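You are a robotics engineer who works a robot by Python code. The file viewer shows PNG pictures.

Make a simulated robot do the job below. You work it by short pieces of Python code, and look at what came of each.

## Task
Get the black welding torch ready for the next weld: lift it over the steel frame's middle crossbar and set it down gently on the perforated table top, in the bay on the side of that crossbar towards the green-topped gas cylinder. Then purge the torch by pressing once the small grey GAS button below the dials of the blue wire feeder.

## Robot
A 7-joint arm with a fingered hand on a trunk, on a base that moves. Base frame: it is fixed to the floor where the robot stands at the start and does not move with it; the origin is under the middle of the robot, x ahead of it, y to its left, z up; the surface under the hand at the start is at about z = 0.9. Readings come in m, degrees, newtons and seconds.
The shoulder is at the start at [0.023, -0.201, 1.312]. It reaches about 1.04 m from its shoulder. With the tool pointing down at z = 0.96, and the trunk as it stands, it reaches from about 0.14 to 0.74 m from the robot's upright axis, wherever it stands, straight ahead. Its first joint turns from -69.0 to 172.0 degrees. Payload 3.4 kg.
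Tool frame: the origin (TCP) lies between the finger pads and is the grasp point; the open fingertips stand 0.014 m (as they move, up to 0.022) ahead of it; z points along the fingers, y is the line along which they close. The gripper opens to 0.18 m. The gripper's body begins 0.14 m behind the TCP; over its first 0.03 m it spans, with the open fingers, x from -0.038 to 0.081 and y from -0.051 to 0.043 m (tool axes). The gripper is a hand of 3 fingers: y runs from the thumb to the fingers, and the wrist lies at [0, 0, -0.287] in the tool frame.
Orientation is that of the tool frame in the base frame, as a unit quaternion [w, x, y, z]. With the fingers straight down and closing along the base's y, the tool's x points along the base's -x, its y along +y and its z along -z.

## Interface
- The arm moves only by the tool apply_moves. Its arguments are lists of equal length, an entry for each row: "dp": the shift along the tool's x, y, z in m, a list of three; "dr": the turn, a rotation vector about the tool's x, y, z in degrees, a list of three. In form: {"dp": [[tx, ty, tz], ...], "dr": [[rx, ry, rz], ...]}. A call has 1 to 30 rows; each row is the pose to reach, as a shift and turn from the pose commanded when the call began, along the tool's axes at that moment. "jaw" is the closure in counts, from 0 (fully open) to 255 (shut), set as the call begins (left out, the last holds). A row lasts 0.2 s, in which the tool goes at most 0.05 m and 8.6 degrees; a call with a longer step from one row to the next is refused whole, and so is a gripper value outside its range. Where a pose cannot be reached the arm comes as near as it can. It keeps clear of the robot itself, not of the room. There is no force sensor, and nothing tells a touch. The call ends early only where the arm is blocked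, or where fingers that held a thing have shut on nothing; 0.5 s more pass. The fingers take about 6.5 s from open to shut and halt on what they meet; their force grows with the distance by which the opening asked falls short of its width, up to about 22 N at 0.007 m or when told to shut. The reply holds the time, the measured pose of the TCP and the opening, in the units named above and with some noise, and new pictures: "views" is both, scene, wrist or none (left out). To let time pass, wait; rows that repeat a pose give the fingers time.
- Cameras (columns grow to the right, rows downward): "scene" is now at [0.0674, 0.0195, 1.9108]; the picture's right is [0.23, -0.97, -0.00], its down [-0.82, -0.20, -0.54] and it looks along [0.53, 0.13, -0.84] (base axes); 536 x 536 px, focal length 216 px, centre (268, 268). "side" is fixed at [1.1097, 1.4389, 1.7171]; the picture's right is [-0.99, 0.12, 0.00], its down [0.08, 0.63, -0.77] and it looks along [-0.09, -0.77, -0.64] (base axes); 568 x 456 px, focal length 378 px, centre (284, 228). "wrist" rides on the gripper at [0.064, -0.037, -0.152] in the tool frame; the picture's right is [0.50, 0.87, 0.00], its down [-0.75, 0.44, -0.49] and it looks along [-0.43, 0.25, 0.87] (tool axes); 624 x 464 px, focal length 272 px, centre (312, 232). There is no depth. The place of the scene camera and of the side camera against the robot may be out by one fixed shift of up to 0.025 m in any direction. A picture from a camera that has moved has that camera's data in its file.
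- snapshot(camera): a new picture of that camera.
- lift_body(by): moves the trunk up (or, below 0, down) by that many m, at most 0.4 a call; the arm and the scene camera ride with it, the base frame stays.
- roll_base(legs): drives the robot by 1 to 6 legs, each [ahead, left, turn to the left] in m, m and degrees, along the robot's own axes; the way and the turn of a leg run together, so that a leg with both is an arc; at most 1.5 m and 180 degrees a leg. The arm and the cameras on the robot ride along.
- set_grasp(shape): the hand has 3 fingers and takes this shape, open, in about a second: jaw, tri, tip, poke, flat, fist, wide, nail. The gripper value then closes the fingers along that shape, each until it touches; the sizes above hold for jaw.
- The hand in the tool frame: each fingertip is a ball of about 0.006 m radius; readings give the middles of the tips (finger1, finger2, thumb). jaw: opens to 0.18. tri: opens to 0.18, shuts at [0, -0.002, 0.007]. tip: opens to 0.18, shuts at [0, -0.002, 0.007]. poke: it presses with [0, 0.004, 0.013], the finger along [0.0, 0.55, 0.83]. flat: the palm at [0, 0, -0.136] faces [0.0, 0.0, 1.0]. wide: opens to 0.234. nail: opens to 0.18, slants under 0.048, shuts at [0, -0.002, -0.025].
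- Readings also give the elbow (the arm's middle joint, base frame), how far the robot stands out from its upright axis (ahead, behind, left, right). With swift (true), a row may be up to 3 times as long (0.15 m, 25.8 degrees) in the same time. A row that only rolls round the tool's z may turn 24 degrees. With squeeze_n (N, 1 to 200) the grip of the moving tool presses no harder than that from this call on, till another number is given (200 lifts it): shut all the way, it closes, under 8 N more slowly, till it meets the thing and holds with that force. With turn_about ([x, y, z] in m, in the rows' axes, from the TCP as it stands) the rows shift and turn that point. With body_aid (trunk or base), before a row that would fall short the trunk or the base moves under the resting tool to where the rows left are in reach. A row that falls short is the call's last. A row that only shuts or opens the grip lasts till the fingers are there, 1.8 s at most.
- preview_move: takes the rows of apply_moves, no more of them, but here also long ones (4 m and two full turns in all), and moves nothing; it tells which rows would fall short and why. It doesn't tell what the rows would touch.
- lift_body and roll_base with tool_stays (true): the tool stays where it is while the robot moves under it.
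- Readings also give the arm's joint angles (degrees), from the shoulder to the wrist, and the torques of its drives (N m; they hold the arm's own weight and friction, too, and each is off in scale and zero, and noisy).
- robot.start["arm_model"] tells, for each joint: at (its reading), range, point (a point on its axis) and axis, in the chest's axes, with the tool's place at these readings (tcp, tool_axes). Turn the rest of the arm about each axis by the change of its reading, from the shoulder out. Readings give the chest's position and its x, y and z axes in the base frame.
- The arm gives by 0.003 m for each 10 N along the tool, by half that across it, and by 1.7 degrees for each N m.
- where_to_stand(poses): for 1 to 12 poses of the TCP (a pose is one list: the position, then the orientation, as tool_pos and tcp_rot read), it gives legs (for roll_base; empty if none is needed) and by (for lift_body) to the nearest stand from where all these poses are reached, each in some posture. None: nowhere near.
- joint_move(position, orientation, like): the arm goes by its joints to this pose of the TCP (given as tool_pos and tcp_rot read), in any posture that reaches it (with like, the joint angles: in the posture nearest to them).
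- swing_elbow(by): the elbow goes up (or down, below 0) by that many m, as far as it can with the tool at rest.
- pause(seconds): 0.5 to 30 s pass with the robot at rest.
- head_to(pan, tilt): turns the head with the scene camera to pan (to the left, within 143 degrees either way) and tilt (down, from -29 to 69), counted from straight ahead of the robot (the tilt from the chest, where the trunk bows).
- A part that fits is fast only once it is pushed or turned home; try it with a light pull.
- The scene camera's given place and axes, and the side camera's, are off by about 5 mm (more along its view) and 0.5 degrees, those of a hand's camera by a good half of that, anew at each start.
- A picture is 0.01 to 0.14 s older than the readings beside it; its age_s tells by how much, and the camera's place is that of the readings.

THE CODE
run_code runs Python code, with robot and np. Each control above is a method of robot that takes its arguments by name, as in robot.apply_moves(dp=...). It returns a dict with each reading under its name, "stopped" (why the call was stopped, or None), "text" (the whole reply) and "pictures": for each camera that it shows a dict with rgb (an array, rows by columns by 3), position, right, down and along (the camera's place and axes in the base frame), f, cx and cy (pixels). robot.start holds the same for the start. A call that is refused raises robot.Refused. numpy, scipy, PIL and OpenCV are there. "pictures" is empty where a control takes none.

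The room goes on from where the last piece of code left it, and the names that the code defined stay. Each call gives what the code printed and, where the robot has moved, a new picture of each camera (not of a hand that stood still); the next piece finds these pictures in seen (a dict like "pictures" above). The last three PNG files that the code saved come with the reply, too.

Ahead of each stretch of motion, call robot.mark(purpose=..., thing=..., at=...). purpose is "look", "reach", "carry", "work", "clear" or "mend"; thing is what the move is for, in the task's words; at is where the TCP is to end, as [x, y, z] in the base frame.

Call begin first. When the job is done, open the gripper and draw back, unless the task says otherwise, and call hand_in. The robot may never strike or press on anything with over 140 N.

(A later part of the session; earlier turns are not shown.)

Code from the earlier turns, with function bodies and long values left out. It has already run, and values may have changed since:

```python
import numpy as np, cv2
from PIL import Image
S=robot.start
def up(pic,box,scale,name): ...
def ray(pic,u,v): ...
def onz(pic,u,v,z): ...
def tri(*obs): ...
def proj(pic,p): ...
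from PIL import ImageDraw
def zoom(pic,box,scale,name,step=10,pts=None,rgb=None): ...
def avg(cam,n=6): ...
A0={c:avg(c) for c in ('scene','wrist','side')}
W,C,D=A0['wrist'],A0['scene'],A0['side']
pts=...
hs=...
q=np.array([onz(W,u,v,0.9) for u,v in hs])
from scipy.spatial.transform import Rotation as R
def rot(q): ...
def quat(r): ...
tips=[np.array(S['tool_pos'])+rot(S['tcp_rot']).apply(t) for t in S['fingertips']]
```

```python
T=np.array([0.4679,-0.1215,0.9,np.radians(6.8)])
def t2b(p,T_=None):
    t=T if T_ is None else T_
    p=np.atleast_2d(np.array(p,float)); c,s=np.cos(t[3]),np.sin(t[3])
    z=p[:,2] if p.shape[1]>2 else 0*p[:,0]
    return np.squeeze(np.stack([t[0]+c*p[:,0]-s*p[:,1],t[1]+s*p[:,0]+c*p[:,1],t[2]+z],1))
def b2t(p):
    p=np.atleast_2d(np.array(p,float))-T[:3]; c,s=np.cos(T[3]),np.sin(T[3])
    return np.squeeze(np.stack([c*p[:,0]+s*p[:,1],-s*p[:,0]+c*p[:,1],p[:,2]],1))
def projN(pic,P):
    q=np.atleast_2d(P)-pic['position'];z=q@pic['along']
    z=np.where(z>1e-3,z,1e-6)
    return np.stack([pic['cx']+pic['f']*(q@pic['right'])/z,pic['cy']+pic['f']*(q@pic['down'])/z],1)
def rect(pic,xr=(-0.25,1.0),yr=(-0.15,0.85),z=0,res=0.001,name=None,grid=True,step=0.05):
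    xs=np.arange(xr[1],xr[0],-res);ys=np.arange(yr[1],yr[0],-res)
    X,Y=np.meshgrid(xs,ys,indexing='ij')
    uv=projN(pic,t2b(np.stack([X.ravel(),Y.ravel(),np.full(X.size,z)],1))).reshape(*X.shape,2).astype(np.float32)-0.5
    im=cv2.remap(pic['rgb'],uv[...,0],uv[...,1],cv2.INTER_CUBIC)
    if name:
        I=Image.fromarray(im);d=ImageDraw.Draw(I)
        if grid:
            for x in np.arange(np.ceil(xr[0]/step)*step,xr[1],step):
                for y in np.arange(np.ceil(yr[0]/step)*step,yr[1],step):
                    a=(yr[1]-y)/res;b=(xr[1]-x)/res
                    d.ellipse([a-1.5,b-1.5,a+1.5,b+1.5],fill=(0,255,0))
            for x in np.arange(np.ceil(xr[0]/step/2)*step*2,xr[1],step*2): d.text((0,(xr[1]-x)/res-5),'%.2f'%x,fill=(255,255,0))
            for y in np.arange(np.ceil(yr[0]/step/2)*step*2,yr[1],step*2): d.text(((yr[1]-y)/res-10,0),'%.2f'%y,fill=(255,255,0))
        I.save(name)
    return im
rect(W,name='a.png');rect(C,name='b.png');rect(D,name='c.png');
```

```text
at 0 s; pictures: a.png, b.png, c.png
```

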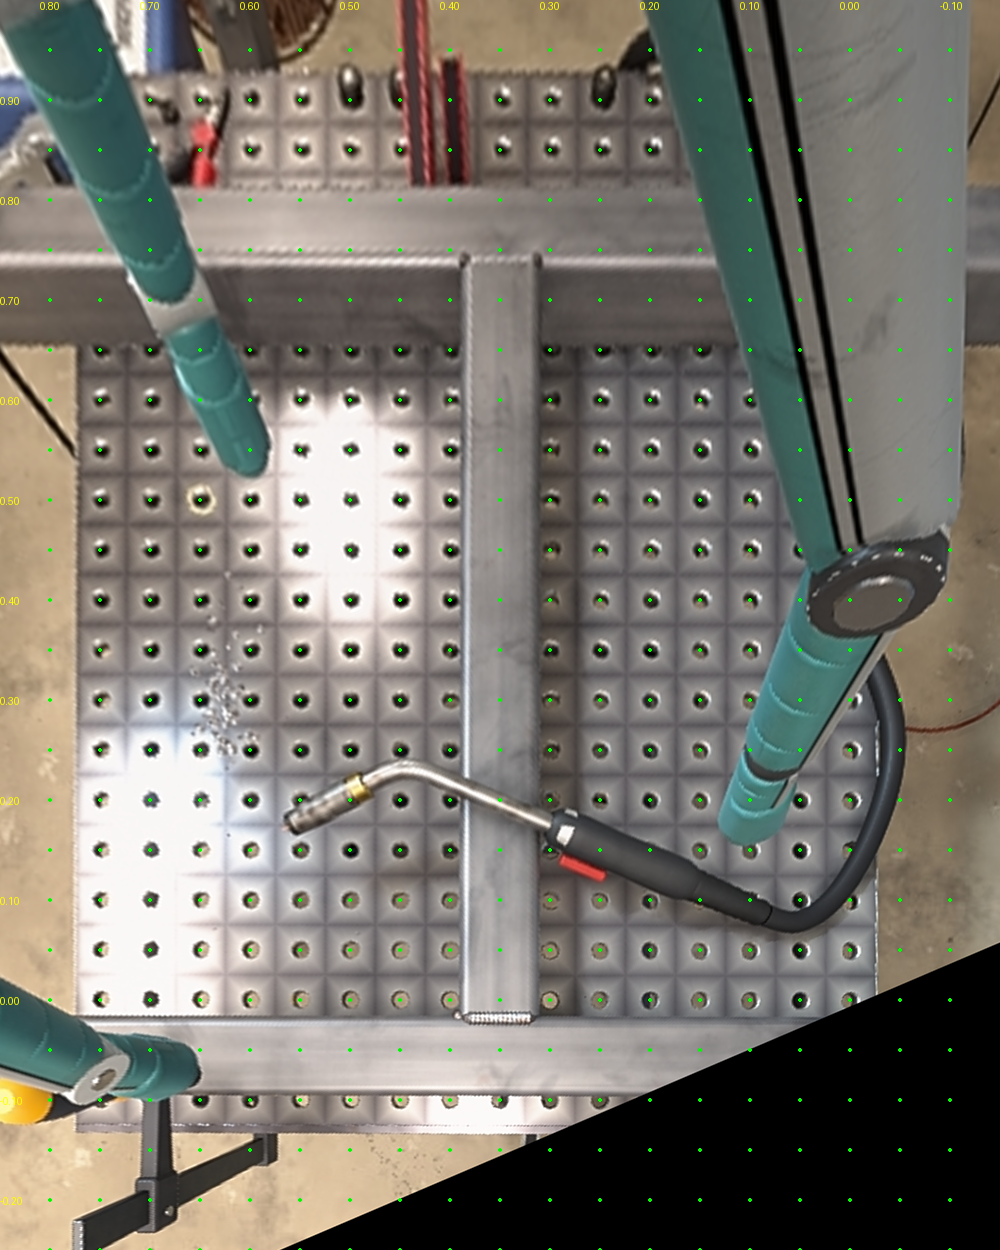

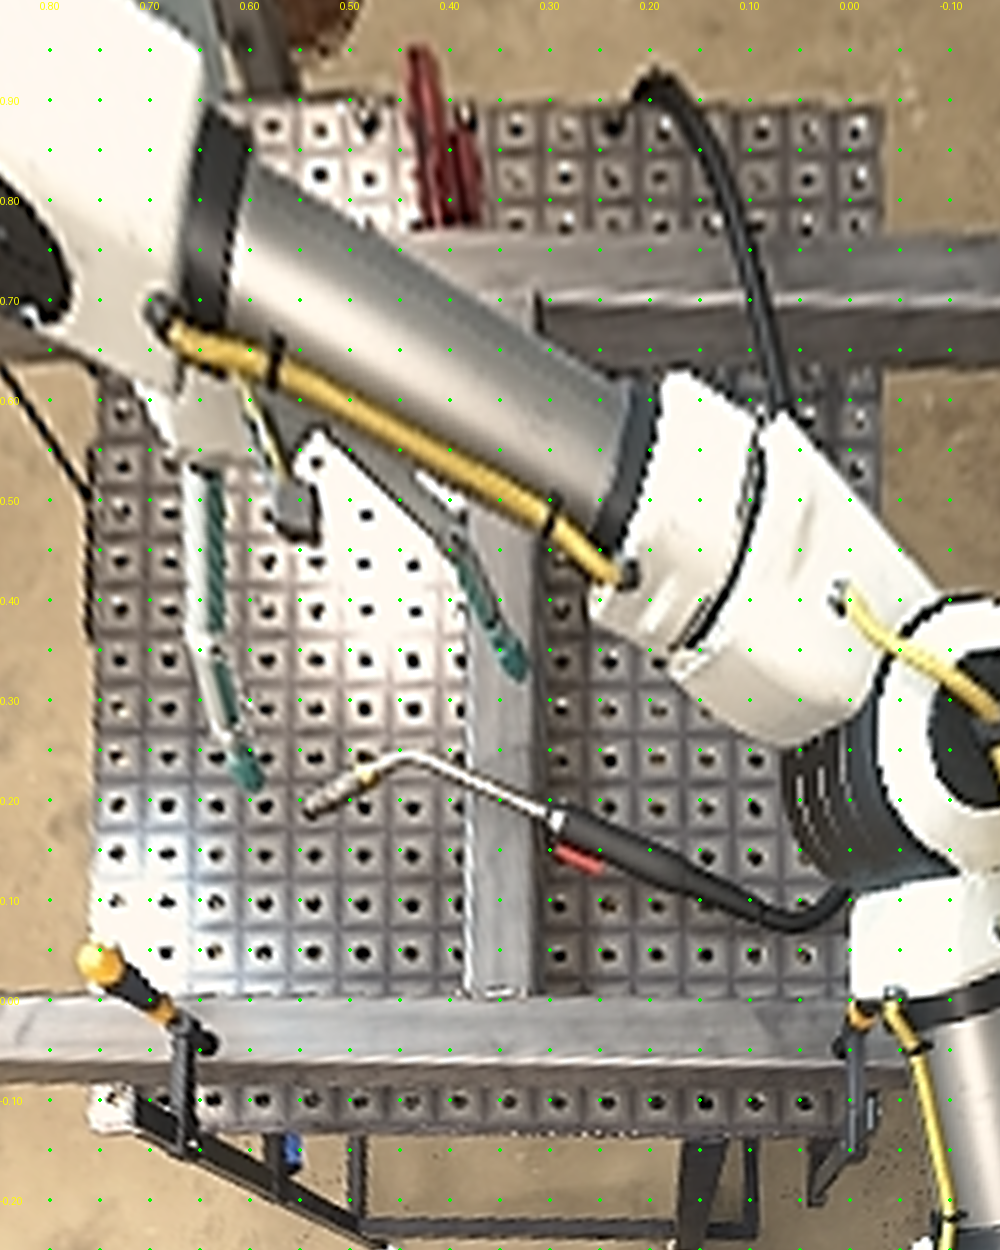

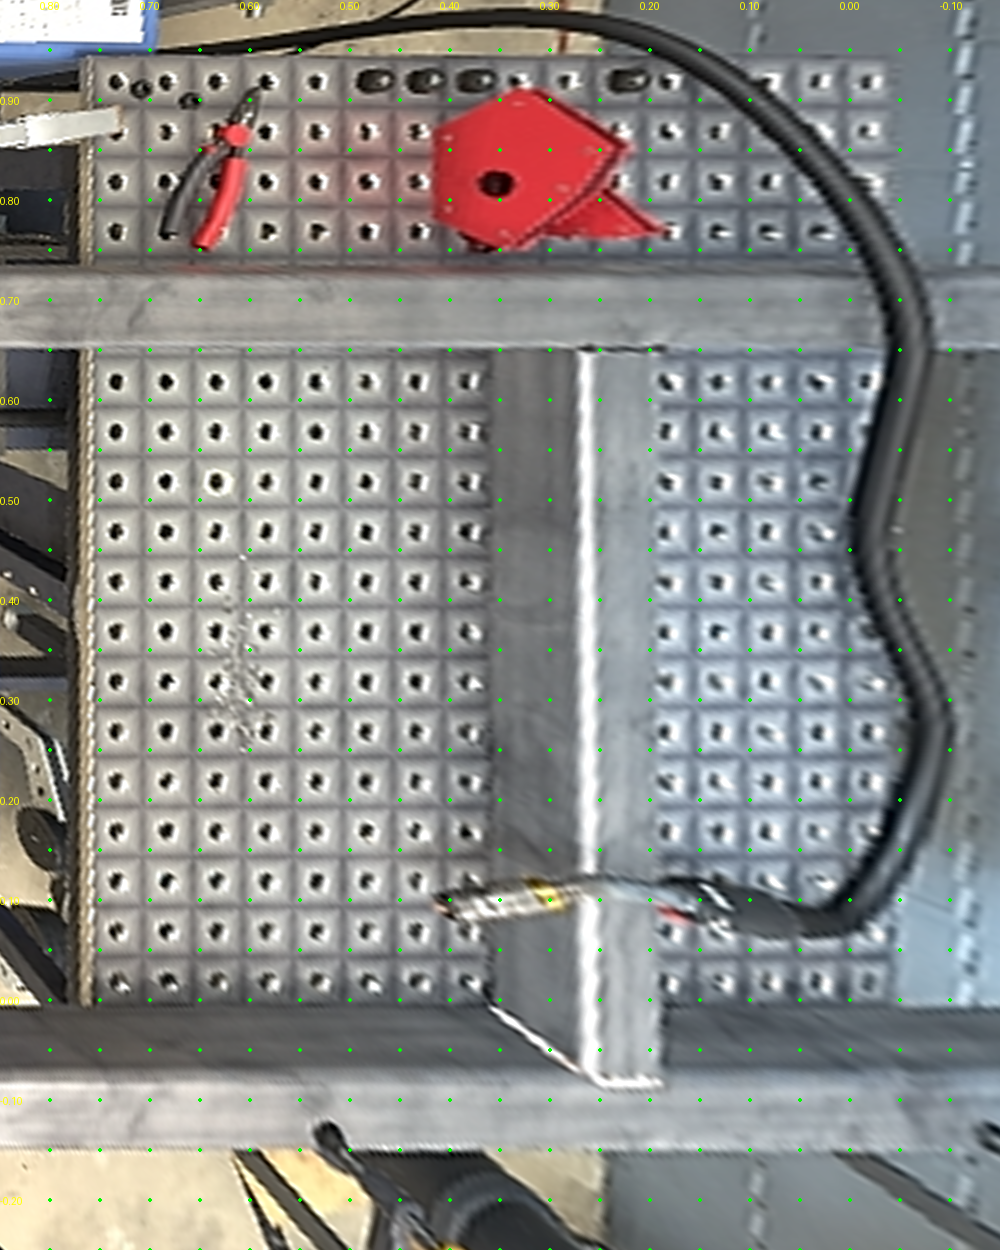

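```python
from scipy.optimize import least_squares
def r2uv(pic,a,b,xr=1.0,yr=0.85,res=0.001,z=0):
    return projN(pic,t2b([xr-b*res,yr-a*res,z]))[0]
def corr(pic,x):
    p=dict(pic); r=R.from_rotvec(x[3:6])
    p['position']=pic['position']+x[:3]
    for k in('right','down','along'): p[k]=r.apply(pic[k])
    return p
obsD=[((0.9,0.75),(117,81)),((0.9,0.55),(316,81)),((0.9,0.0),(868,81)),((0.6,0.75),(117,381)),((0.6,0.45),(416,381)),((0.6,0.1),(768,381)),((0.3,0.75),(117,681)),((0.3,0.45),(416,681)),((0.3,0.1),(768,681)),((0.05,0.75),(117,931)),((0.05,0.45),(417,931)),((0,0.05),(820,982)),((0,0.2),(669,982))]
obsC=[((0.9,0.6),(272,127)),((0.9,0.35),(516,130)),((0.9,0.0),(856,132)),((0.85,0.55),(320,175)),((0.35,0.75),(120,660)),((0.35,0.45),(414,660)),((0.2,0.75),(118,806)),((0.2,0.1),(755,808)),((0.05,0.7),(167,952)),((0.05,0.45),(412,953)),((0.05,0.1),(756,955)),((-0.1,0.65),(213,1100)),((-0.1,0.05),(805,1103)),((-0.1,0.3),(558,1102))]
def fitcam(pic,obs,extra):
    P=np.array([t2b(o[0]) for o in obs]+[e[0] for e in extra]);U=np.array([r2uv(pic,*o[1]) for o in obs]+[e[1] for e in extra])
    w=np.array([1/0.3]*len(obs)+[1/1.0]*len(extra))[:,None]
    f=lambda x:np.r_[((projN(corr(pic,x),P)-U)*w).ravel(),x[:3]/0.02,x[3:]/0.01]
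    s=least_squares(f,np.zeros(6));print(s.x,(projN(corr(pic,s.x),P)-U).round(1).tolist());return s.x
xD=fitcam(D,obsD,[(tips[0],(464.4,73)),(tips[1],(412.3,75.5))])
xC=fitcam(C,obsC,[(tips[0],(207,268)),(tips[2],(257.6,256.7))])
Dc,Cc=corr(D,xD),corr(C,xC)
mp={id(W):W,id(C):Cc,id(D):Dc}
for k,v in pts.items():
    v=[(mp[id(a)],b,c) for a,b,c in v]
    p,e=tri(*v);print(k,p,e,b2t(p))
```

```text
[-0.0209  0.0134  0.0016  0.0015 -0.0003 -0.0002] [[0.1, 0.2], [0.0, -0.1], [-0.0, 0.0], [0.0, 0.1], [-0.1, -0.2], [0.0, 0.0], [-0.0, 0.0], [-0.1, -0.2], [0.1, -0.0], [-0.0, 0.0], [-0.0, -0.1], [0.1, 0.1], [-0.0, 0.1], [-0.8, -0.2], [0.8, -0.2]]
[-0.0136  0.0028  0.0119  0.002  -0.0105  0.0051] [[-0.1, 0.1], [-0.1, -0.1], [0.1, -0.1], [-0.0, 0.1], [-0.0, -0.1], [-0.0, 0.1], [0.1, -0.1], [0.3, 0.1], [-0.3, 0.0], [-0.1, 0.1], [-0.0, 0.0], [0.1, -0.0], [-0.1, -0.1], [0.1, -0.1], [0.6, 0.3], [-0.3, 0.3]]
tip [0.5498 0.4243 0.9829] [0.0027, 0.0023, 0.0006] [0.146  0.5322 0.0829]
brass [0.5847 0.3629 1.0007] [0.0016, 0.0011, 0.0023] [0.1733 0.4672 0.1007]
neck0 [0.5808 0.1996 0.9762] [0.0008, 0.0006, 0.0003] [0.1502 0.3055 0.0762]
trigfront [0.5559 0.1863 0.9633] [0.0017, 0.0018, 0.0009] [0.1238 0.2952 0.0633]
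weldL [0.4041 0.2494 0.9707] [0.0036, 0.0051, 0.002] [-0.0194  0.3759  0.0707]
weldR [0.4121 0.1976 0.9753] [0.0024, 0.0022, 0.0007] [-0.0176  0.3235  0.0753]
at 0 s; pictures: none, as the robot has not moved
```

```python
rect(Cc,xr=(-1.5,3.2),yr=(-1.2,3.3),z=-0.9,res=0.004,name='a.png',step=0.25)
rect(Dc,xr=(-0.4,1.5),yr=(-0.7,1.5),z=0.07,res=0.002,name='b.png',step=0.1)
p,e=tri((W,162,79),(Cc,298.3,301));print('rear',p,e,b2t(p))
p,e=tri((W,162,79),(Cc,298.3,301),(Dc,366.5,147));print('rear',p,e,b2t(p))
p,e=tri((W,305,210.5),(Cc,236,267.6),(Dc,381,173));print('bend',p,e,b2t(p))
zoom(D,(150,110,420,260),4.6,'c.png')
```

```text
rear [ 0.5353 -0.0162  0.9249] [0.0011, 0.0011] [0.0794 0.0966 0.0249]
rear [ 0.5369 -0.0172  0.923 ] [0.0006, 0.0022, 0.002] [0.0809 0.0954 0.023 ]
bend [0.6019 0.3253 1.0038] [0.0036, 0.0015, 0.004] [0.186  0.4278 0.1038]
at 0 s; pictures: a.png, b.png, c.png
```

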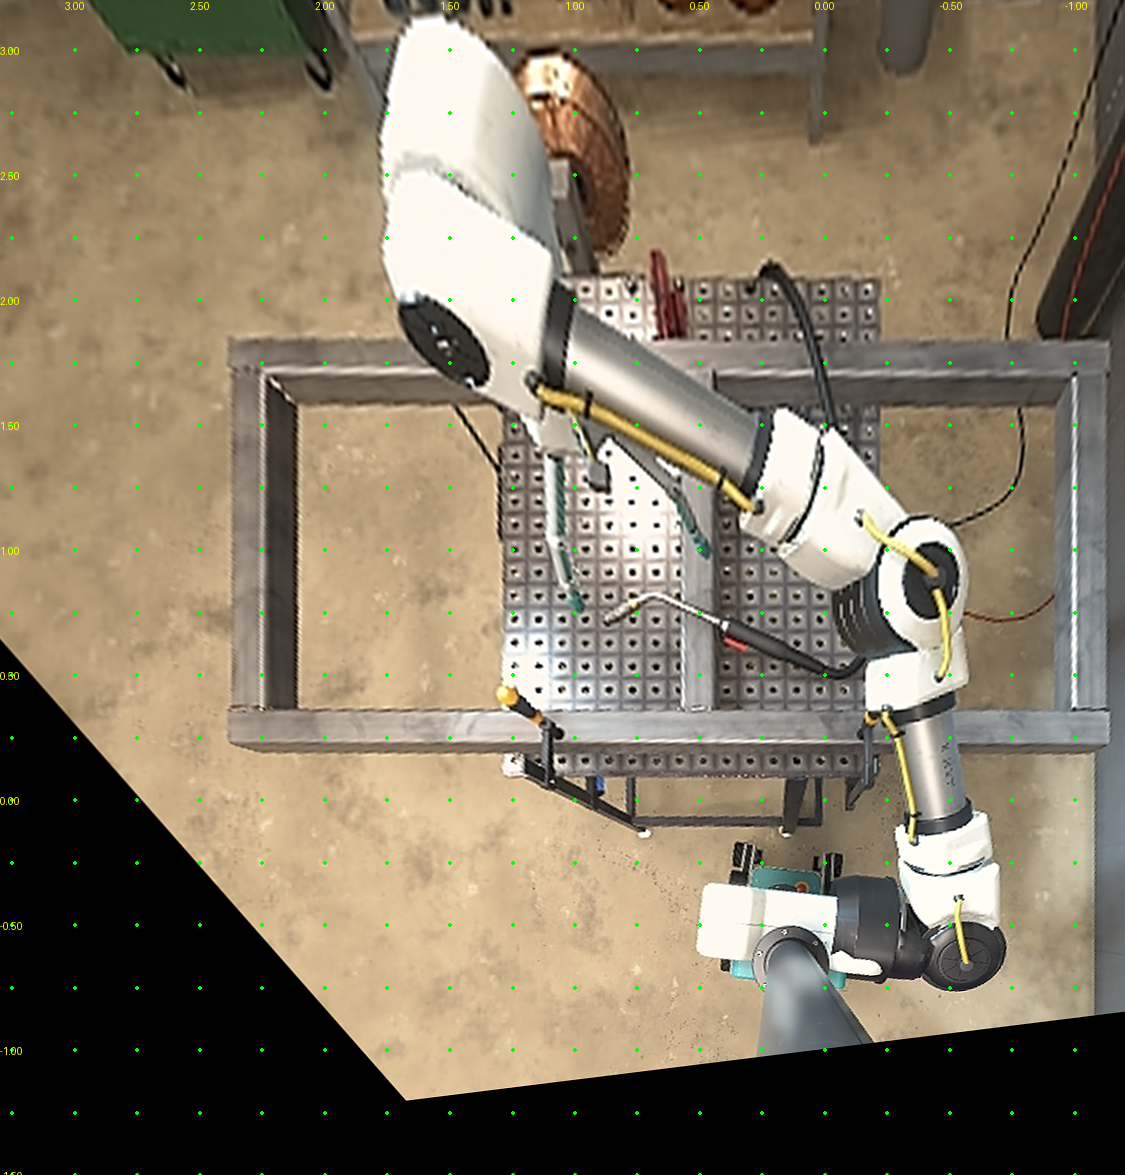

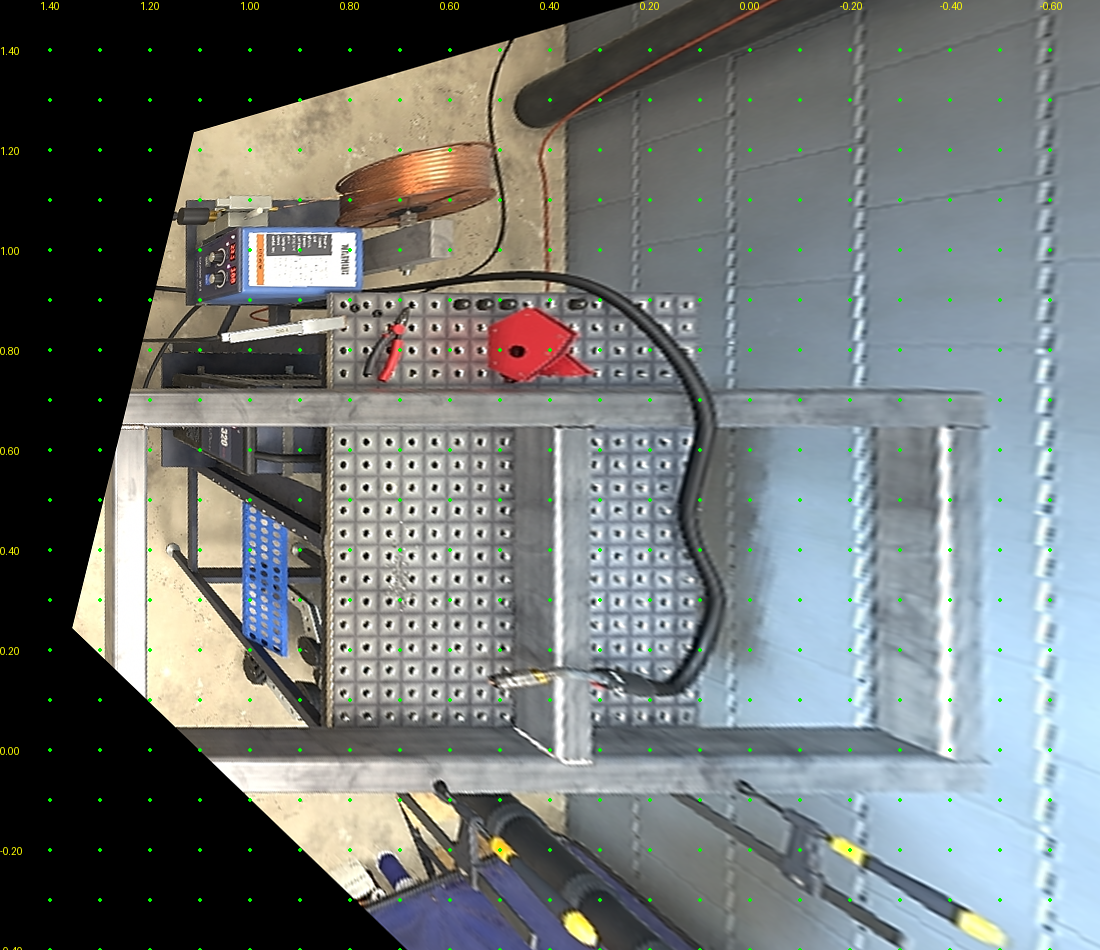

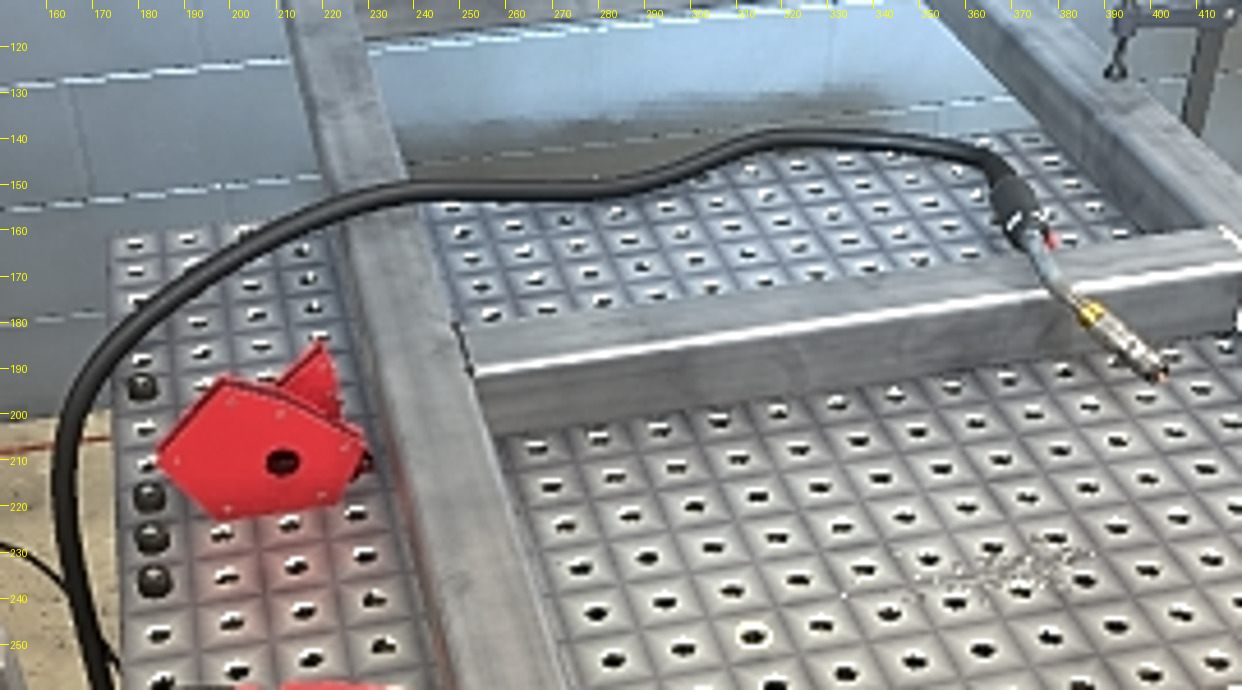

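```python
un=lambda v:np.array(v,float)/np.linalg.norm(v)
rear=np.array([0.536,-0.0167,0.924]);neck0=np.array([0.5808,0.1996,0.9762]);tip=np.array([0.5498,0.4243,0.9829]);brass=np.array([0.5847,0.3629,1.0007])
ax=un(neck0-rear);lat0=un(np.cross([0,0,1],ax));up0=np.cross(ax,lat0)
for n,p in(('tip',tip),('brass',brass),('trig',np.array([0.5559,0.1863,0.9633])),('neck0',neck0)):
    d=p-rear;print(n,np.array([d@ax,d@lat0,d@up0]),np.degrees(np.arctan2(-d@up0,d@lat0)))
def onaxis(pic,u,v):
    o,d=ray(pic,u,v);n=un(np.cross(ax,d));s=np.linalg.lstsq(np.c_[ax,-d,n],o-rear,rcond=None)[0];return s[0].round(4),s[2].round(4)
for n,(a,b) in {'h rear +':(826,652),'h rear -':(752,738),'mid+':(960,768),'mid-':(880,858),'front+':(1108,912),'front-':(1035,988),'trig rear':(1022,790),'trig front':(1125,885),'r+':(572,448),'r-':(528,498)}.items():
    print(n,onaxis(W,70+a/6,b/6))
print('pitch',np.degrees(np.arcsin(ax[2])),'heading',np.degrees(np.arctan2(ax[1],ax[0])))
# clamp positions
for n,o in {'clampR top':((Dc,400.2,86),(Cc,326,322)),'clampR foot':((Dc,392.5,125.5),(Cc,315,319)),'clampL top':((Dc,491,152),(Cc,169,295.5))}.items():
    p,e=tri(*o);print(n,p,e,b2t(p))
AM=S['arm_model']
def fk(q,st=None,allp=False):
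    st=st or S
    Rr=np.eye(3);t=np.zeros(3);P=[]
    for i in range(7):
        p=np.array(AM['point'][i]);P.append(Rr@p+t)
        Ri=R.from_rotvec(un(AM['axis'][i])*np.radians(q[i]-AM['at'][i])).as_matrix()
        t=t+Rr@(p-Ri@p);Rr=Rr@Ri
    Cx=np.array(st['chest axes']).T;c=np.array(st['chest position'])
    pos=c+Cx@(Rr@np.array(AM['tcp'])+t);M=Cx@Rr@np.array(AM['tool_axes']).T
    if allp: return pos,R.from_matrix(M),[c+Cx@p for p in P]
    return pos,R.from_matrix(M)
print(fk(S['joint angles'])[0])
```

```text
tip [ 0.4365  0.0759 -0.0426] 29.315778663399982
brass [ 0.389   0.0293 -0.0131] 24.111748815916286
trig [ 0.2064  0.0217 -0.0084] 21.16903927310406
neck0 [0.227 0.    0.   ] -76.99246810189487
h rear + (np.float64(0.0926), np.float64(0.0171))
h rear - (np.float64(0.0933), np.float64(-0.0182))
mid+ (np.float64(0.1452), np.float64(0.0195))
mid- (np.float64(0.1455), np.float64(-0.0185))
front+ (np.float64(0.208), np.float64(0.0185))
front- (np.float64(0.2072), np.float64(-0.0153))
trig rear (np.float64(0.1637), np.float64(0.0279))
trig front (np.float64(0.2065), np.float64(0.0284))
r+ (np.float64(-0.001), np.float64(0.0093))
r- (np.float64(-0.0009), np.float64(-0.011))
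pitch 13.295979953778211 heading 78.29836848563342
clampR top [ 0.3789 -0.1264  1.1435] [0.0098, 0.0098] [-0.0889  0.0056  0.2435]
clampR foot [ 0.419  -0.0912  0.9939] [0.0147, 0.0147] [-0.0449  0.0359  0.0939]
clampL top [0.3258 0.4892 1.1551] [0.0008, 0.0008] [-0.0688  0.6232  0.2551]
[0.4586 0.2564 1.3468]
at 0 s; pictures: none, as the robot has not moved
```

```python
from scipy.spatial.transform import Slerp
from scipy.interpolate import CubicSpline, PchipInterpolator
cmd=[np.array(S['tool_pos']),rot([0,0,1,0])]
last=S
def prof(n,a=0.3):
    t=np.linspace(0,1,1001);v=np.minimum(1,np.minimum(t,1-t)/a);v=0.5-0.5*np.cos(np.pi*v);s=np.cumsum(v);s/=s[-1]
    return np.interp(np.arange(1,n+1)/n,t,s)
def bez(P,s):
    P=[np.array(p,float) for p in P]
    while len(P)>1: P=[a*(1-s)+b*s for a,b in zip(P[:-1],P[1:])]
    return P[0]
def path(p1,r1,n,via=(),a=0.3,p0=None,r0=None,rs=(0,1)):
    p0=cmd[0] if p0 is None else p0; r0=cmd[1] if r0 is None else r0
    sl=Slerp([0,1],R.concatenate([r0,r1]))
    return [(bez([p0,*via,p1],s),sl(float(np.clip((s-rs[0])/(rs[1]-rs[0]),0,1)))) for s in prof(n,a)]
def rows(ps):
    inv=cmd[1].inv()
    return dict(dp=[inv.apply(p-cmd[0]).round(5).tolist() for p,r in ps],dr=[np.degrees((inv*r).as_rotvec()).round(3).tolist() for p,r in ps])
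def steps(ps):
    q=[tuple(cmd)]+list(ps)
    return max(np.linalg.norm(a[0]-b[0]) for a,b in zip(q[:-1],q[1:])),max(np.degrees((a[1].inv()*b[1]).magnitude()) for a,b in zip(q[:-1],q[1:]))
def go(ps,**kw):
    global last
    r=robot.apply_moves(**rows(ps),**kw);last=r
    print(r['text'])
    if r['stopped'] is None: cmd[0],cmd[1]=ps[-1]
    else: cmd[0],cmd[1]=np.array(r['tool_pos']),rot(r['tcp_rot'])
    print('stopped',r['stopped'],'err',np.array(r['tool_pos'])-ps[-1][0],np.degrees((rot(r['tcp_rot'])*ps[-1][1].inv()).as_rotvec()))
    return r
rho=np.radians(20);upr=np.cos(rho)*up0+np.sin(rho)*lat0
Rg=R.from_matrix(np.c_[ax,np.cross(-upr,ax),-upr])
sg=0.135
G=rear+sg*ax+Rg.apply([0,0.008,0])
pre=G+0.10*upr
ps=path(pre,Rg,20,via=[pre+0.12*upr])
print(G,pre,steps(ps))
def Rdown(h):
    h=np.radians(h);x=np.array([np.cos(h),np.sin(h),0]);return R.from_matrix(np.c_[x,np.cross([0,0,-1],x),[0,0,-1]])
th=20
Pp=t2b([0.16+sg*np.cos(np.radians(th)),0.045+sg*np.sin(np.radians(th)),0.019]);Rp=Rdown(th+6.8)
print(Pp)
print(robot.preview_move(**rows(ps+[(G,Rg),(G+[0,0,0.08],Rg),(Pp+[0,0,0.1],Rp),(Pp,Rp)])))
```

```text
[0.5699 0.1098 0.9577] [0.532  0.0956 1.0492] (np.float64(0.03136569902581098), np.float64(7.569741223785977))
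[0.7419 0.003  0.919 ]
{'stopped': None, 'text': 'every row is in reach\nfingertips at the last pose, as now bent (base frame): [[0.835, -0.003, 0.913], [0.687, -0.078, 0.913], [0.696, 0.088, 0.913]]', 'every row is in reach': '', 'fingertips at the last pose, as now bent (base frame)': [[0.835, -0.003, 0.913], [0.687, -0.078, 0.913], [0.696, 0.088, 0.913]], 'pictures': {}}
at 0 s; pictures: scene, wrist, side
```

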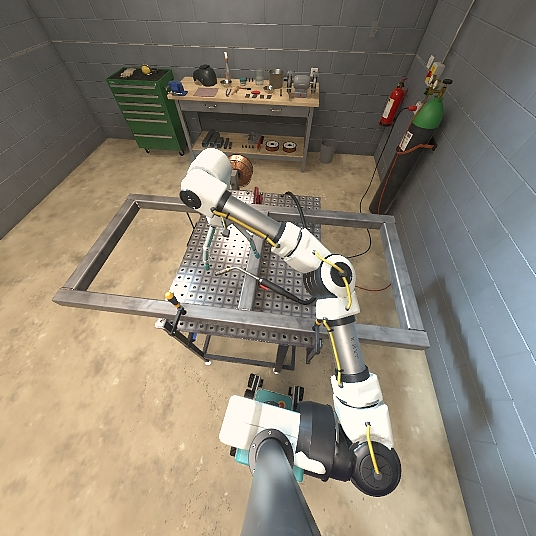

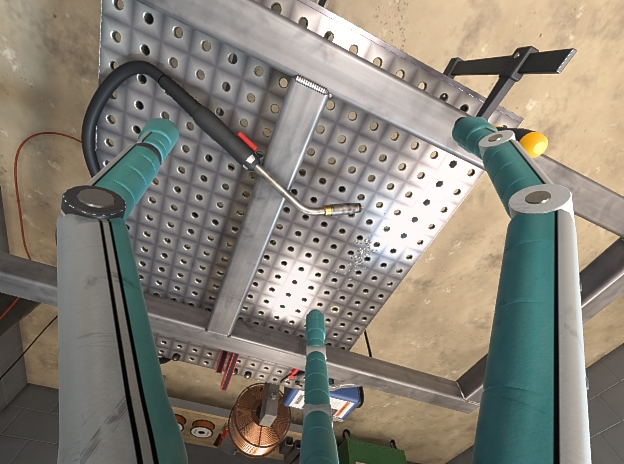

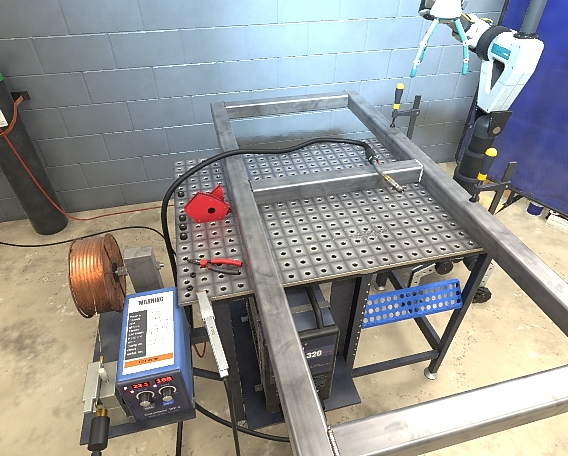

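```python
lo,hi=np.array(AM['range']).T
def ik(p,r,q0,st=None,w=0.0003):
    q0=np.clip(q0,lo+1e-3,hi-1e-3)
    def f(q):
        a,b=fk(q,st);return np.r_[(a-p)*10,(b*r.inv()).as_rotvec()*3,(q-q0)*w]
    s=least_squares(f,q0,bounds=(lo,hi));return s.x,np.linalg.norm(s.fun[:6])
def segd(a,b,p):
    t=np.clip((p-a)@(b-a)/((b-a)@(b-a)),0,1);return np.linalg.norm(a+t*(b-a)-p)
cl=np.array([0.385,-0.16,1.15])
Pp=t2b([0.13+sg*np.cos(np.radians(th)),0.045+sg*np.sin(np.radians(th)),0.019])
full=ps+path(G,Rg,4,p0=pre,r0=Rg)+path(Pp,Rp,16,via=[G+[0,0,0.15],Pp+[0,0,0.15]],p0=G,r0=Rg)
q=np.array(S['joint angles'])
for i,(p,r) in enumerate(full):
    q,e=ik(p,r,q);_,_,J=fk(q,allp=True)
    if i%3==0: print(i,q.round(0),round(e,3),J[3].round(2),round(min(segd(J[1],J[3],cl),segd(J[3],J[5],cl)),3))
print(onz(Dc,400.2,86,1.155),onz(Dc,392.5,126,0.972))
```

```text
0 [ 115.  -18.  -66.   60.  104. -115.   -4.] 0.0 [ 0.34 -0.06  1.47] 0.313
3 [ 110.  -10.  -67.   75.  104. -111.    9.] 0.0 [ 0.37 -0.11  1.45] 0.286
6 [ 103.    5.  -71.   97.  100. -102.   35.] 0.0 [ 0.4 -0.2  1.4] 0.247
9 [ 96.  15. -75. 112.  91. -95.  58.] 0.0 [ 0.4  -0.27  1.36] 0.229
12 [ 90.  21. -80. 120.  78. -91.  81.] 0.0 [ 0.39 -0.31  1.31] 0.192
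15 [ 84.  22. -84. 122.  65. -90. 103.] 0.0 [ 0.39 -0.31  1.27] 0.147
18 [ 81.  21. -85. 121.  60. -91. 112.] 0.0 [ 0.39 -0.31  1.26] 0.128
21 [ 78.  20. -89. 116.  55. -86. 110.] 0.0 [ 0.39 -0.3   1.23] 0.098
24 [ 75.  18. -92. 110.  51. -82. 109.] 0.0 [ 0.39 -0.29  1.21] 0.071
27 [ 79.  17. -86. 109.  60. -88. 112.] 0.0 [ 0.39 -0.28  1.24] 0.109
30 [ 83.  15. -81.  97.  70. -93. 114.] 0.0 [ 0.4  -0.27  1.27] 0.146
33 [ 83.  13. -80.  80.  74. -93. 112.] 0.0 [ 0.4  -0.26  1.27] 0.143
36 [ 79.   7. -81.  59.  75. -89. 111.] 0.0 [ 0.4  -0.21  1.24] 0.104
39 [ 77.   4. -81.  52.  75. -88. 111.] 0.0 [ 0.4  -0.2   1.23] 0.087
[ 0.3958 -0.1104  1.155 ] [ 0.3945 -0.1127  0.972 ]
at 0 s; pictures: none, as the robot has not moved
```

```python
cl=np.array([0.395,-0.111,1.155])
def ikz(p,r,q0,ez,st=None):
    q0=np.clip(q0,lo+1e-3,hi-1e-3)
    def f(q):
        a,b,J=fk(q,st,True);return np.r_[(a-p)*10,(b*r.inv()).as_rotvec()*3,(J[3][2]-ez)*0.5,(q-q0)*1e-5]
    s=least_squares(f,q0,bounds=(lo,hi));return s.x,np.linalg.norm(s.fun[:6])
for n,p,r in(('pre',G+0.12*upr,Rg),('G',G,Rg),('Pup',Pp+[0,0,0.1],Rp),('P',Pp,Rp)):
    for ez in(1.25,1.3,1.35,1.4,1.45,1.5,1.55):
        q,e=ikz(p,r,np.array([90,10,-70,100,60,-90,110.]),ez);_,_,J=fk(q,allp=True)
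        print(n,ez,q.round(0),round(e,3),J[3].round(2),round(min(segd(J[1],J[3],cl),segd(J[3],J[5],cl),segd(J[4],J[5],cl)),3))
```

```text
pre 1.25 [ 80.  21. -82. 123.  61. -95. 112.] 0.0 [ 0.39 -0.31  1.25] 0.127
pre 1.3 [ 89.  22. -90. 123.  65. -87. 116.] 0.0 [ 0.39 -0.31  1.3 ] 0.155
pre 1.35 [ 97.  22. -98. 123.  68. -79. 119.] 0.0 [ 0.39 -0.31  1.35] 0.179
pre 1.4 [ 106.   21. -106.  123.   71.  -71.  122.] 0.0 [ 0.38 -0.31  1.4 ] 0.2
pre 1.45 [ 114.   18. -114.  124.   74.  -62.  124.] 0.0 [ 0.37 -0.29  1.45] 0.217
pre 1.5 [ 123.   14. -123.  124.   77.  -52.  127.] 0.0 [ 0.35 -0.27  1.5 ] 0.23
pre 1.55 [ 132.    8. -132.  124.   80.  -40.  130.] 0.0 [ 0.33 -0.23  1.55] 0.238
G 1.25 [ 82.  18. -99. 111.  54. -76. 113.] 0.0 [ 0.39 -0.29  1.25] 0.078
G 1.3 [  90.   17. -108.  111.   58.  -68.  117.] 0.0 [ 0.4  -0.28  1.3 ] 0.104
G 1.35 [  98.   15. -117.  111.   61.  -60.  122.] 0.0 [ 0.4  -0.27  1.35] 0.127
G 1.4 [ 107.   11. -126.  112.   64.  -51.  127.] 0.0 [ 0.4  -0.25  1.4 ] 0.148
G 1.45 [ 115.    4. -135.  112.   66.  -41.  133.] 0.0 [ 0.38 -0.21  1.45] 0.168
G 1.5 [ 124.   -5. -147.  112.   66.  -26.  143.] 0.0 [ 0.36 -0.15  1.5 ] 0.187
G 1.55 [ 124.   -6. -147.  112.   66.  -26.  143.] 0.001 [ 0.36 -0.15  1.5 ] 0.187
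Pup 1.25 [  79.    4.  -67.   55.   68. -101.  111.] 0.0 [ 0.4  -0.19  1.25] 0.125
Pup 1.3 [ 88.   6. -87.  57.  87. -91. 113.] 0.0 [ 0.41 -0.21  1.3 ] 0.171
Pup 1.35 [  97.    5. -105.   56.  104.  -82.  112.] 0.0 [ 0.41 -0.2   1.35] 0.207
Pup 1.4 [ 107.   -1. -128.   53.  127.  -72.  106.] 0.0 [ 0.4  -0.17  1.4 ] 0.236
Pup 1.45 [ 111.   -9. -147.   49.  150.  -67.   97.] 0.002 [ 0.39 -0.12  1.42] 0.248
Pup 1.5 [ 111.   -9. -147.   49.  150.  -67.   97.] 0.004 [ 0.39 -0.12  1.42] 0.249
Pup 1.55 [ 111.   -9. -147.   50.  150.  -67.   97.] 0.007 [ 0.39 -0.12  1.42] 0.249
P 1.25 [ 81.   4. -90.  52.  83. -84. 112.] 0.0 [ 0.4  -0.2   1.25] 0.119
P 1.3 [  90.    3. -111.   52.  103.  -74.  111.] 0.0 [ 0.41 -0.19  1.3 ] 0.152
P 1.35 [ 100.   -7. -140.   48.  136.  -62.  102.] 0.0 [ 0.4  -0.13  1.35] 0.18
P 1.4 [ 101.  -10. -147.   46.  144.  -61.   98.] 0.003 [ 0.4  -0.12  1.35] 0.183
P 1.45 [ 101.  -10. -147.   46.  144.  -61.   99.] 0.005 [ 0.4  -0.12  1.36] 0.184
P 1.5 [ 101.  -10. -147.   47.  144.  -61.   99.] 0.008 [ 0.4  -0.12  1.36] 0.184
P 1.55 [ 101.  -10. -147.   47.  144.  -61.   99.] 0.011 [ 0.4  -0.12  1.36] 0.184
at 0 s; pictures: none, as the robot has not moved
```

```python
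pre=G+0.15*upr
qpre,e=ikz(pre,Rg,np.array([114,18,-114,124,74,-62,124.]),1.47);print(qpre,e)
ok=True
for s in np.linspace(0,1,6):
    p,r,J=fk(np.array(S['joint angles'])*(1-s)+qpre*s,allp=True);print(p,r.apply([0,0,1]),J[3]);ok&=p[2]>1.07
if ok:
    robot.mark(purpose='reach',thing='black welding torch',at=G.tolist())
    r=robot.joint_move(position=pre.tolist(),orientation=quat(Rg),like=qpre.tolist());last=r;print(r['text'])
    cmd[0],cmd[1]=pre,Rg
```

```text
[ 117.3621   19.3863 -112.5148  125.6021   78.0637  -62.7686  123.7546] 1.5869974511993324e-08
[0.4586 0.2564 1.3468] [ 0.0006  0.0012 -1.    ] [ 0.3424 -0.0555  1.4753]
[0.512  0.2386 1.3235] [ 0.2166  0.0191 -0.9761] [ 0.3575 -0.1012  1.4796]
[0.5516 0.2118 1.2871] [ 0.3697  0.0291 -0.9287] [ 0.3673 -0.1494  1.4813]
[0.5699 0.1767 1.2347] [ 0.4496  0.049  -0.8919] [ 0.3716 -0.1993  1.4804]
[0.5595 0.1344 1.1678] [ 0.4532  0.0863 -0.8872] [ 0.3699 -0.25    1.4767]
[0.5131 0.0885 1.0949] [ 0.3787  0.1423 -0.9145] [ 0.362  -0.3007  1.47  ]
t: 3.9
tool_pos: [0.5127, 0.0885, 1.0945]
tcp_rot: [0.064, 0.772, 0.601, 0.197]
width: 0.1797
shape: jaw
fingertips: [[0.083, 0.048, 0.0062], [-0.0821, 0.0482, 0.0068], [-0.0002, -0.096, 0.0076]]
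joint angles: [115.0, 19.6, -109.8, 125.6, 77.4, -66.0, 123.7]
joint torques: [20.77, 0.92, 8.81, -3.39, -0.87, -0.16, -0.01]
elbow: [0.3661, -0.3025, 1.458]
trunk travel left (down, up): [-0.418, 0.124]
robot x, y, heading: [0.0008, 0.0018, 0.1]
stands out: [0.587, 0.255, 0.237, 0.38]
chest position: [0.0066, -0.0033, 1.3129]
chest axes: [[0.9999, 0.0, -0.0128], [0.0, 1.0, 0.0024], [0.0128, -0.0024, 0.9999]]
head pan, tilt: [13.6, 57.1]
at 4 s; pictures: scene, wrist, side
```

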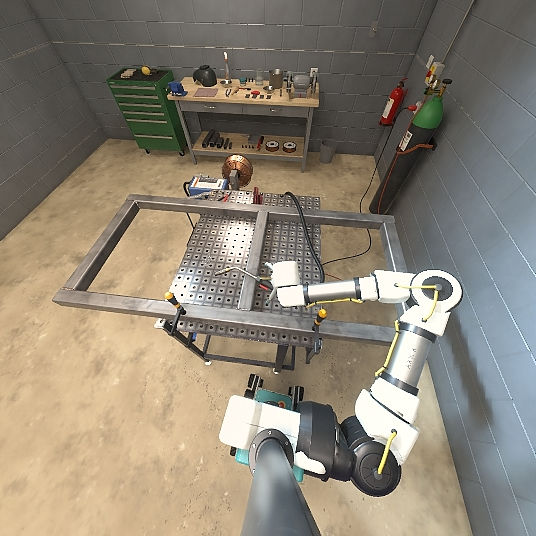

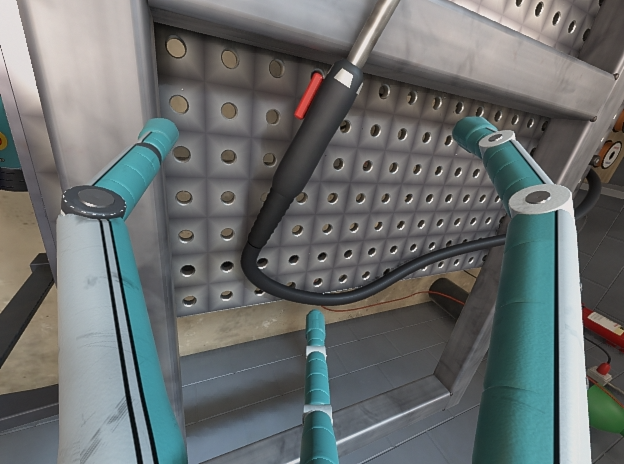

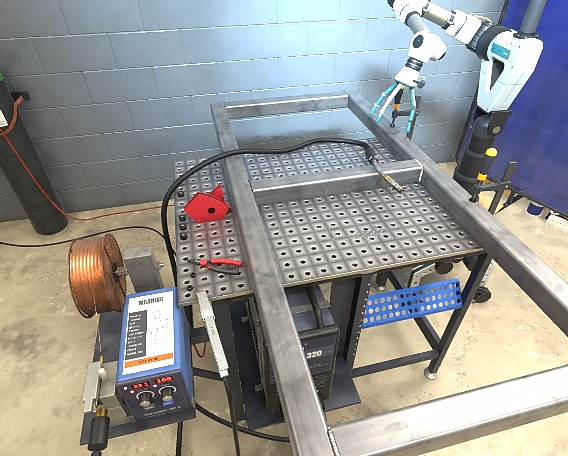

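```python
A1={c:avg(c) for c in ('scene','wrist','side')}
W1=A1['wrist'];C1=corr(A1['scene'],xC)
gp=[t2b([x,y]) for x in np.arange(0,0.6,0.05) for y in np.arange(0,0.31,0.05)]
zoom(W1,(150,20,450,320),4,'a.png',step=20,pts=[rear+s*ax for s in(0,0.09,0.135,0.164,0.207,0.227)]+gp)
rect(C1,name='b.png')
```

```text
at 4 s; pictures: a.png, b.png
```

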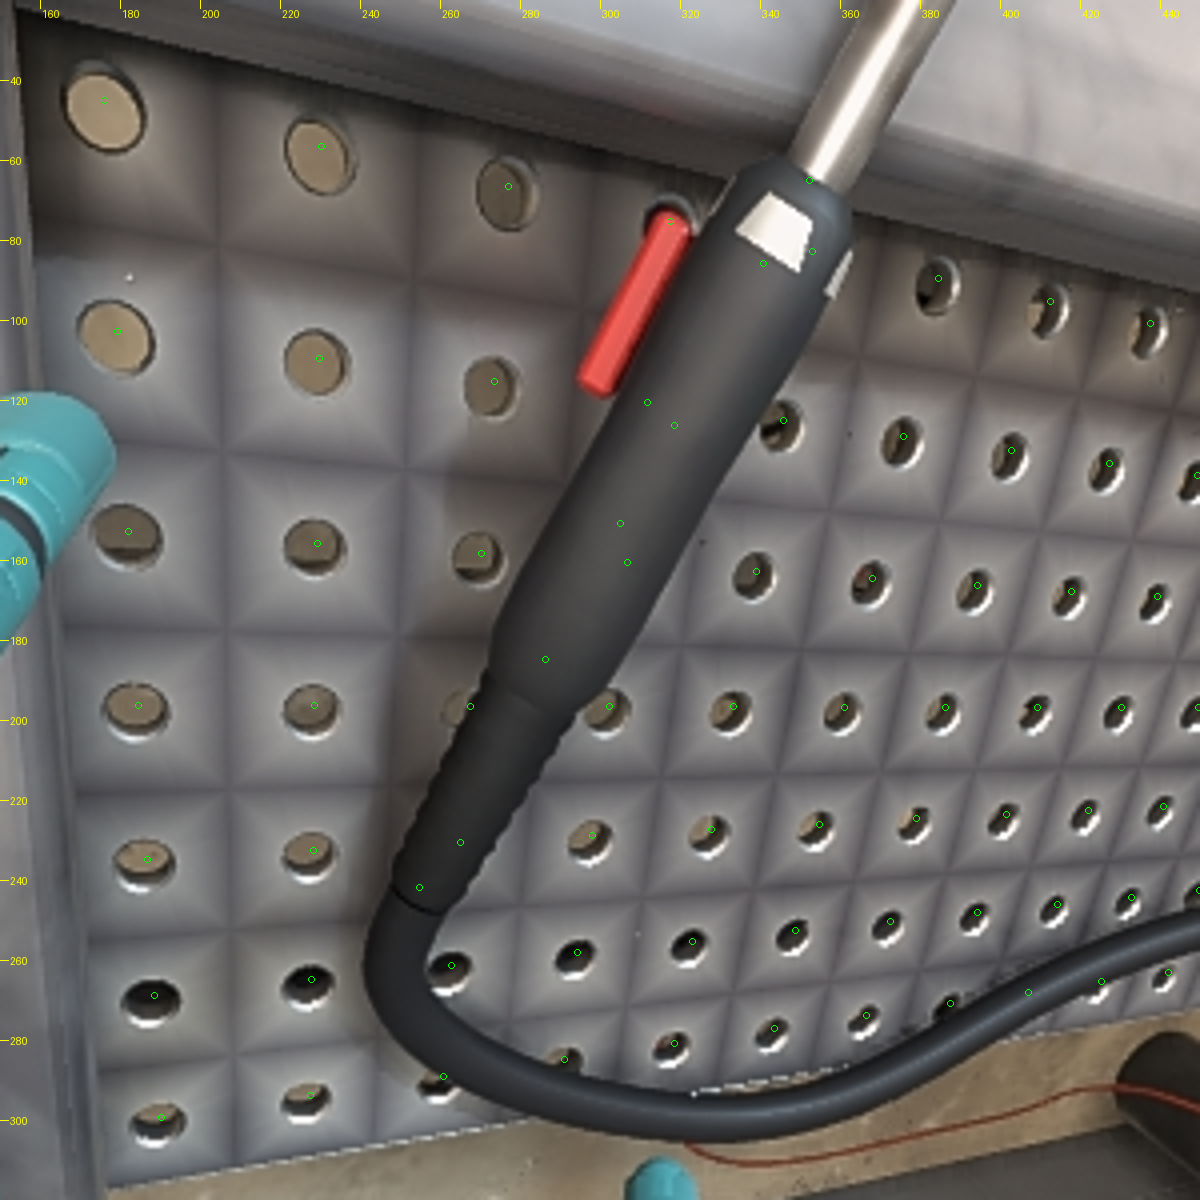

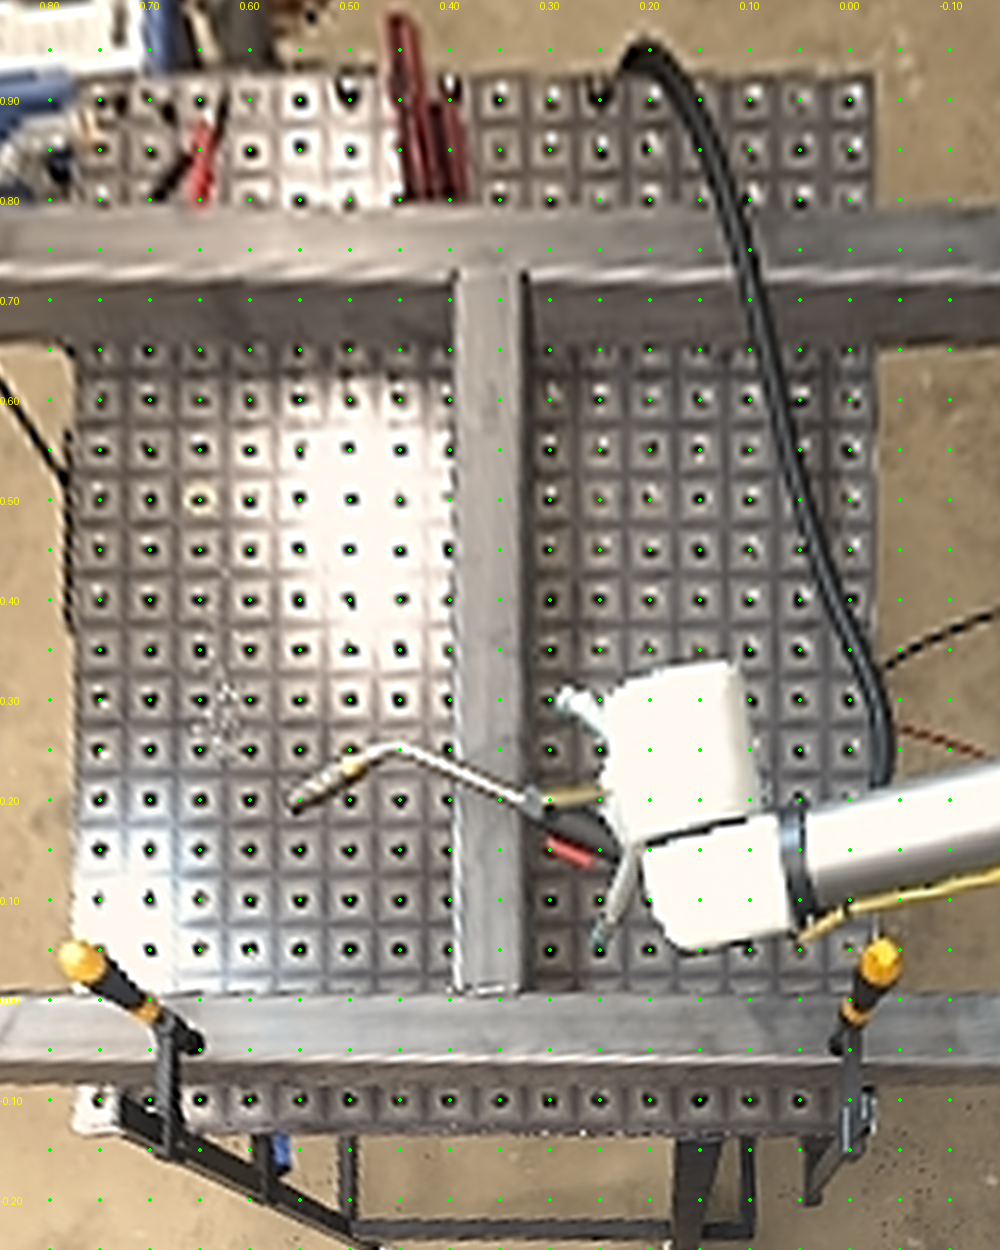

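```python
ps=path(G+0.012*upr,Rg,13)
r=go(ps,jaw=115)
```

```text
t: 8.4
tool_pos: [0.5655, 0.1083, 0.9695]
tcp_rot: [0.063, 0.772, 0.602, 0.197]
width: 0.0977
shape: jaw
fingertips: [[0.0479, 0.0282, 0.007], [-0.0486, 0.0281, 0.0077], [0.0007, -0.055, 0.0067]]
joint angles: [101.6, 14.0, -118.0, 113.2, 63.1, -59.9, 123.9]
joint torques: [22.25, 0.65, 8.79, -1.7, -0.97, -0.01, -0.03]
elbow: [0.4018, -0.2655, 1.3707]
joints allow a turn about the tool's z of: [120.0, -310.0]
trunk travel left (down, up): [-0.418, 0.124]
robot x, y, heading: [0.0008, 0.0018, 0.1]
stands out: [0.613, 0.255, 0.237, 0.343]
chest position: [0.0075, -0.003, 1.3116]
chest axes: [[0.9999, 0.0, -0.0133], [0.0, 1.0, 0.0022], [0.0133, -0.0022, 0.9999]]
head pan, tilt: [13.6, 57.1]
stopped None err [0.0002 0.0002 0.0008] [-0.1245 -0.0403 -0.0776]
at 8 s; pictures: scene, wrist, side
```

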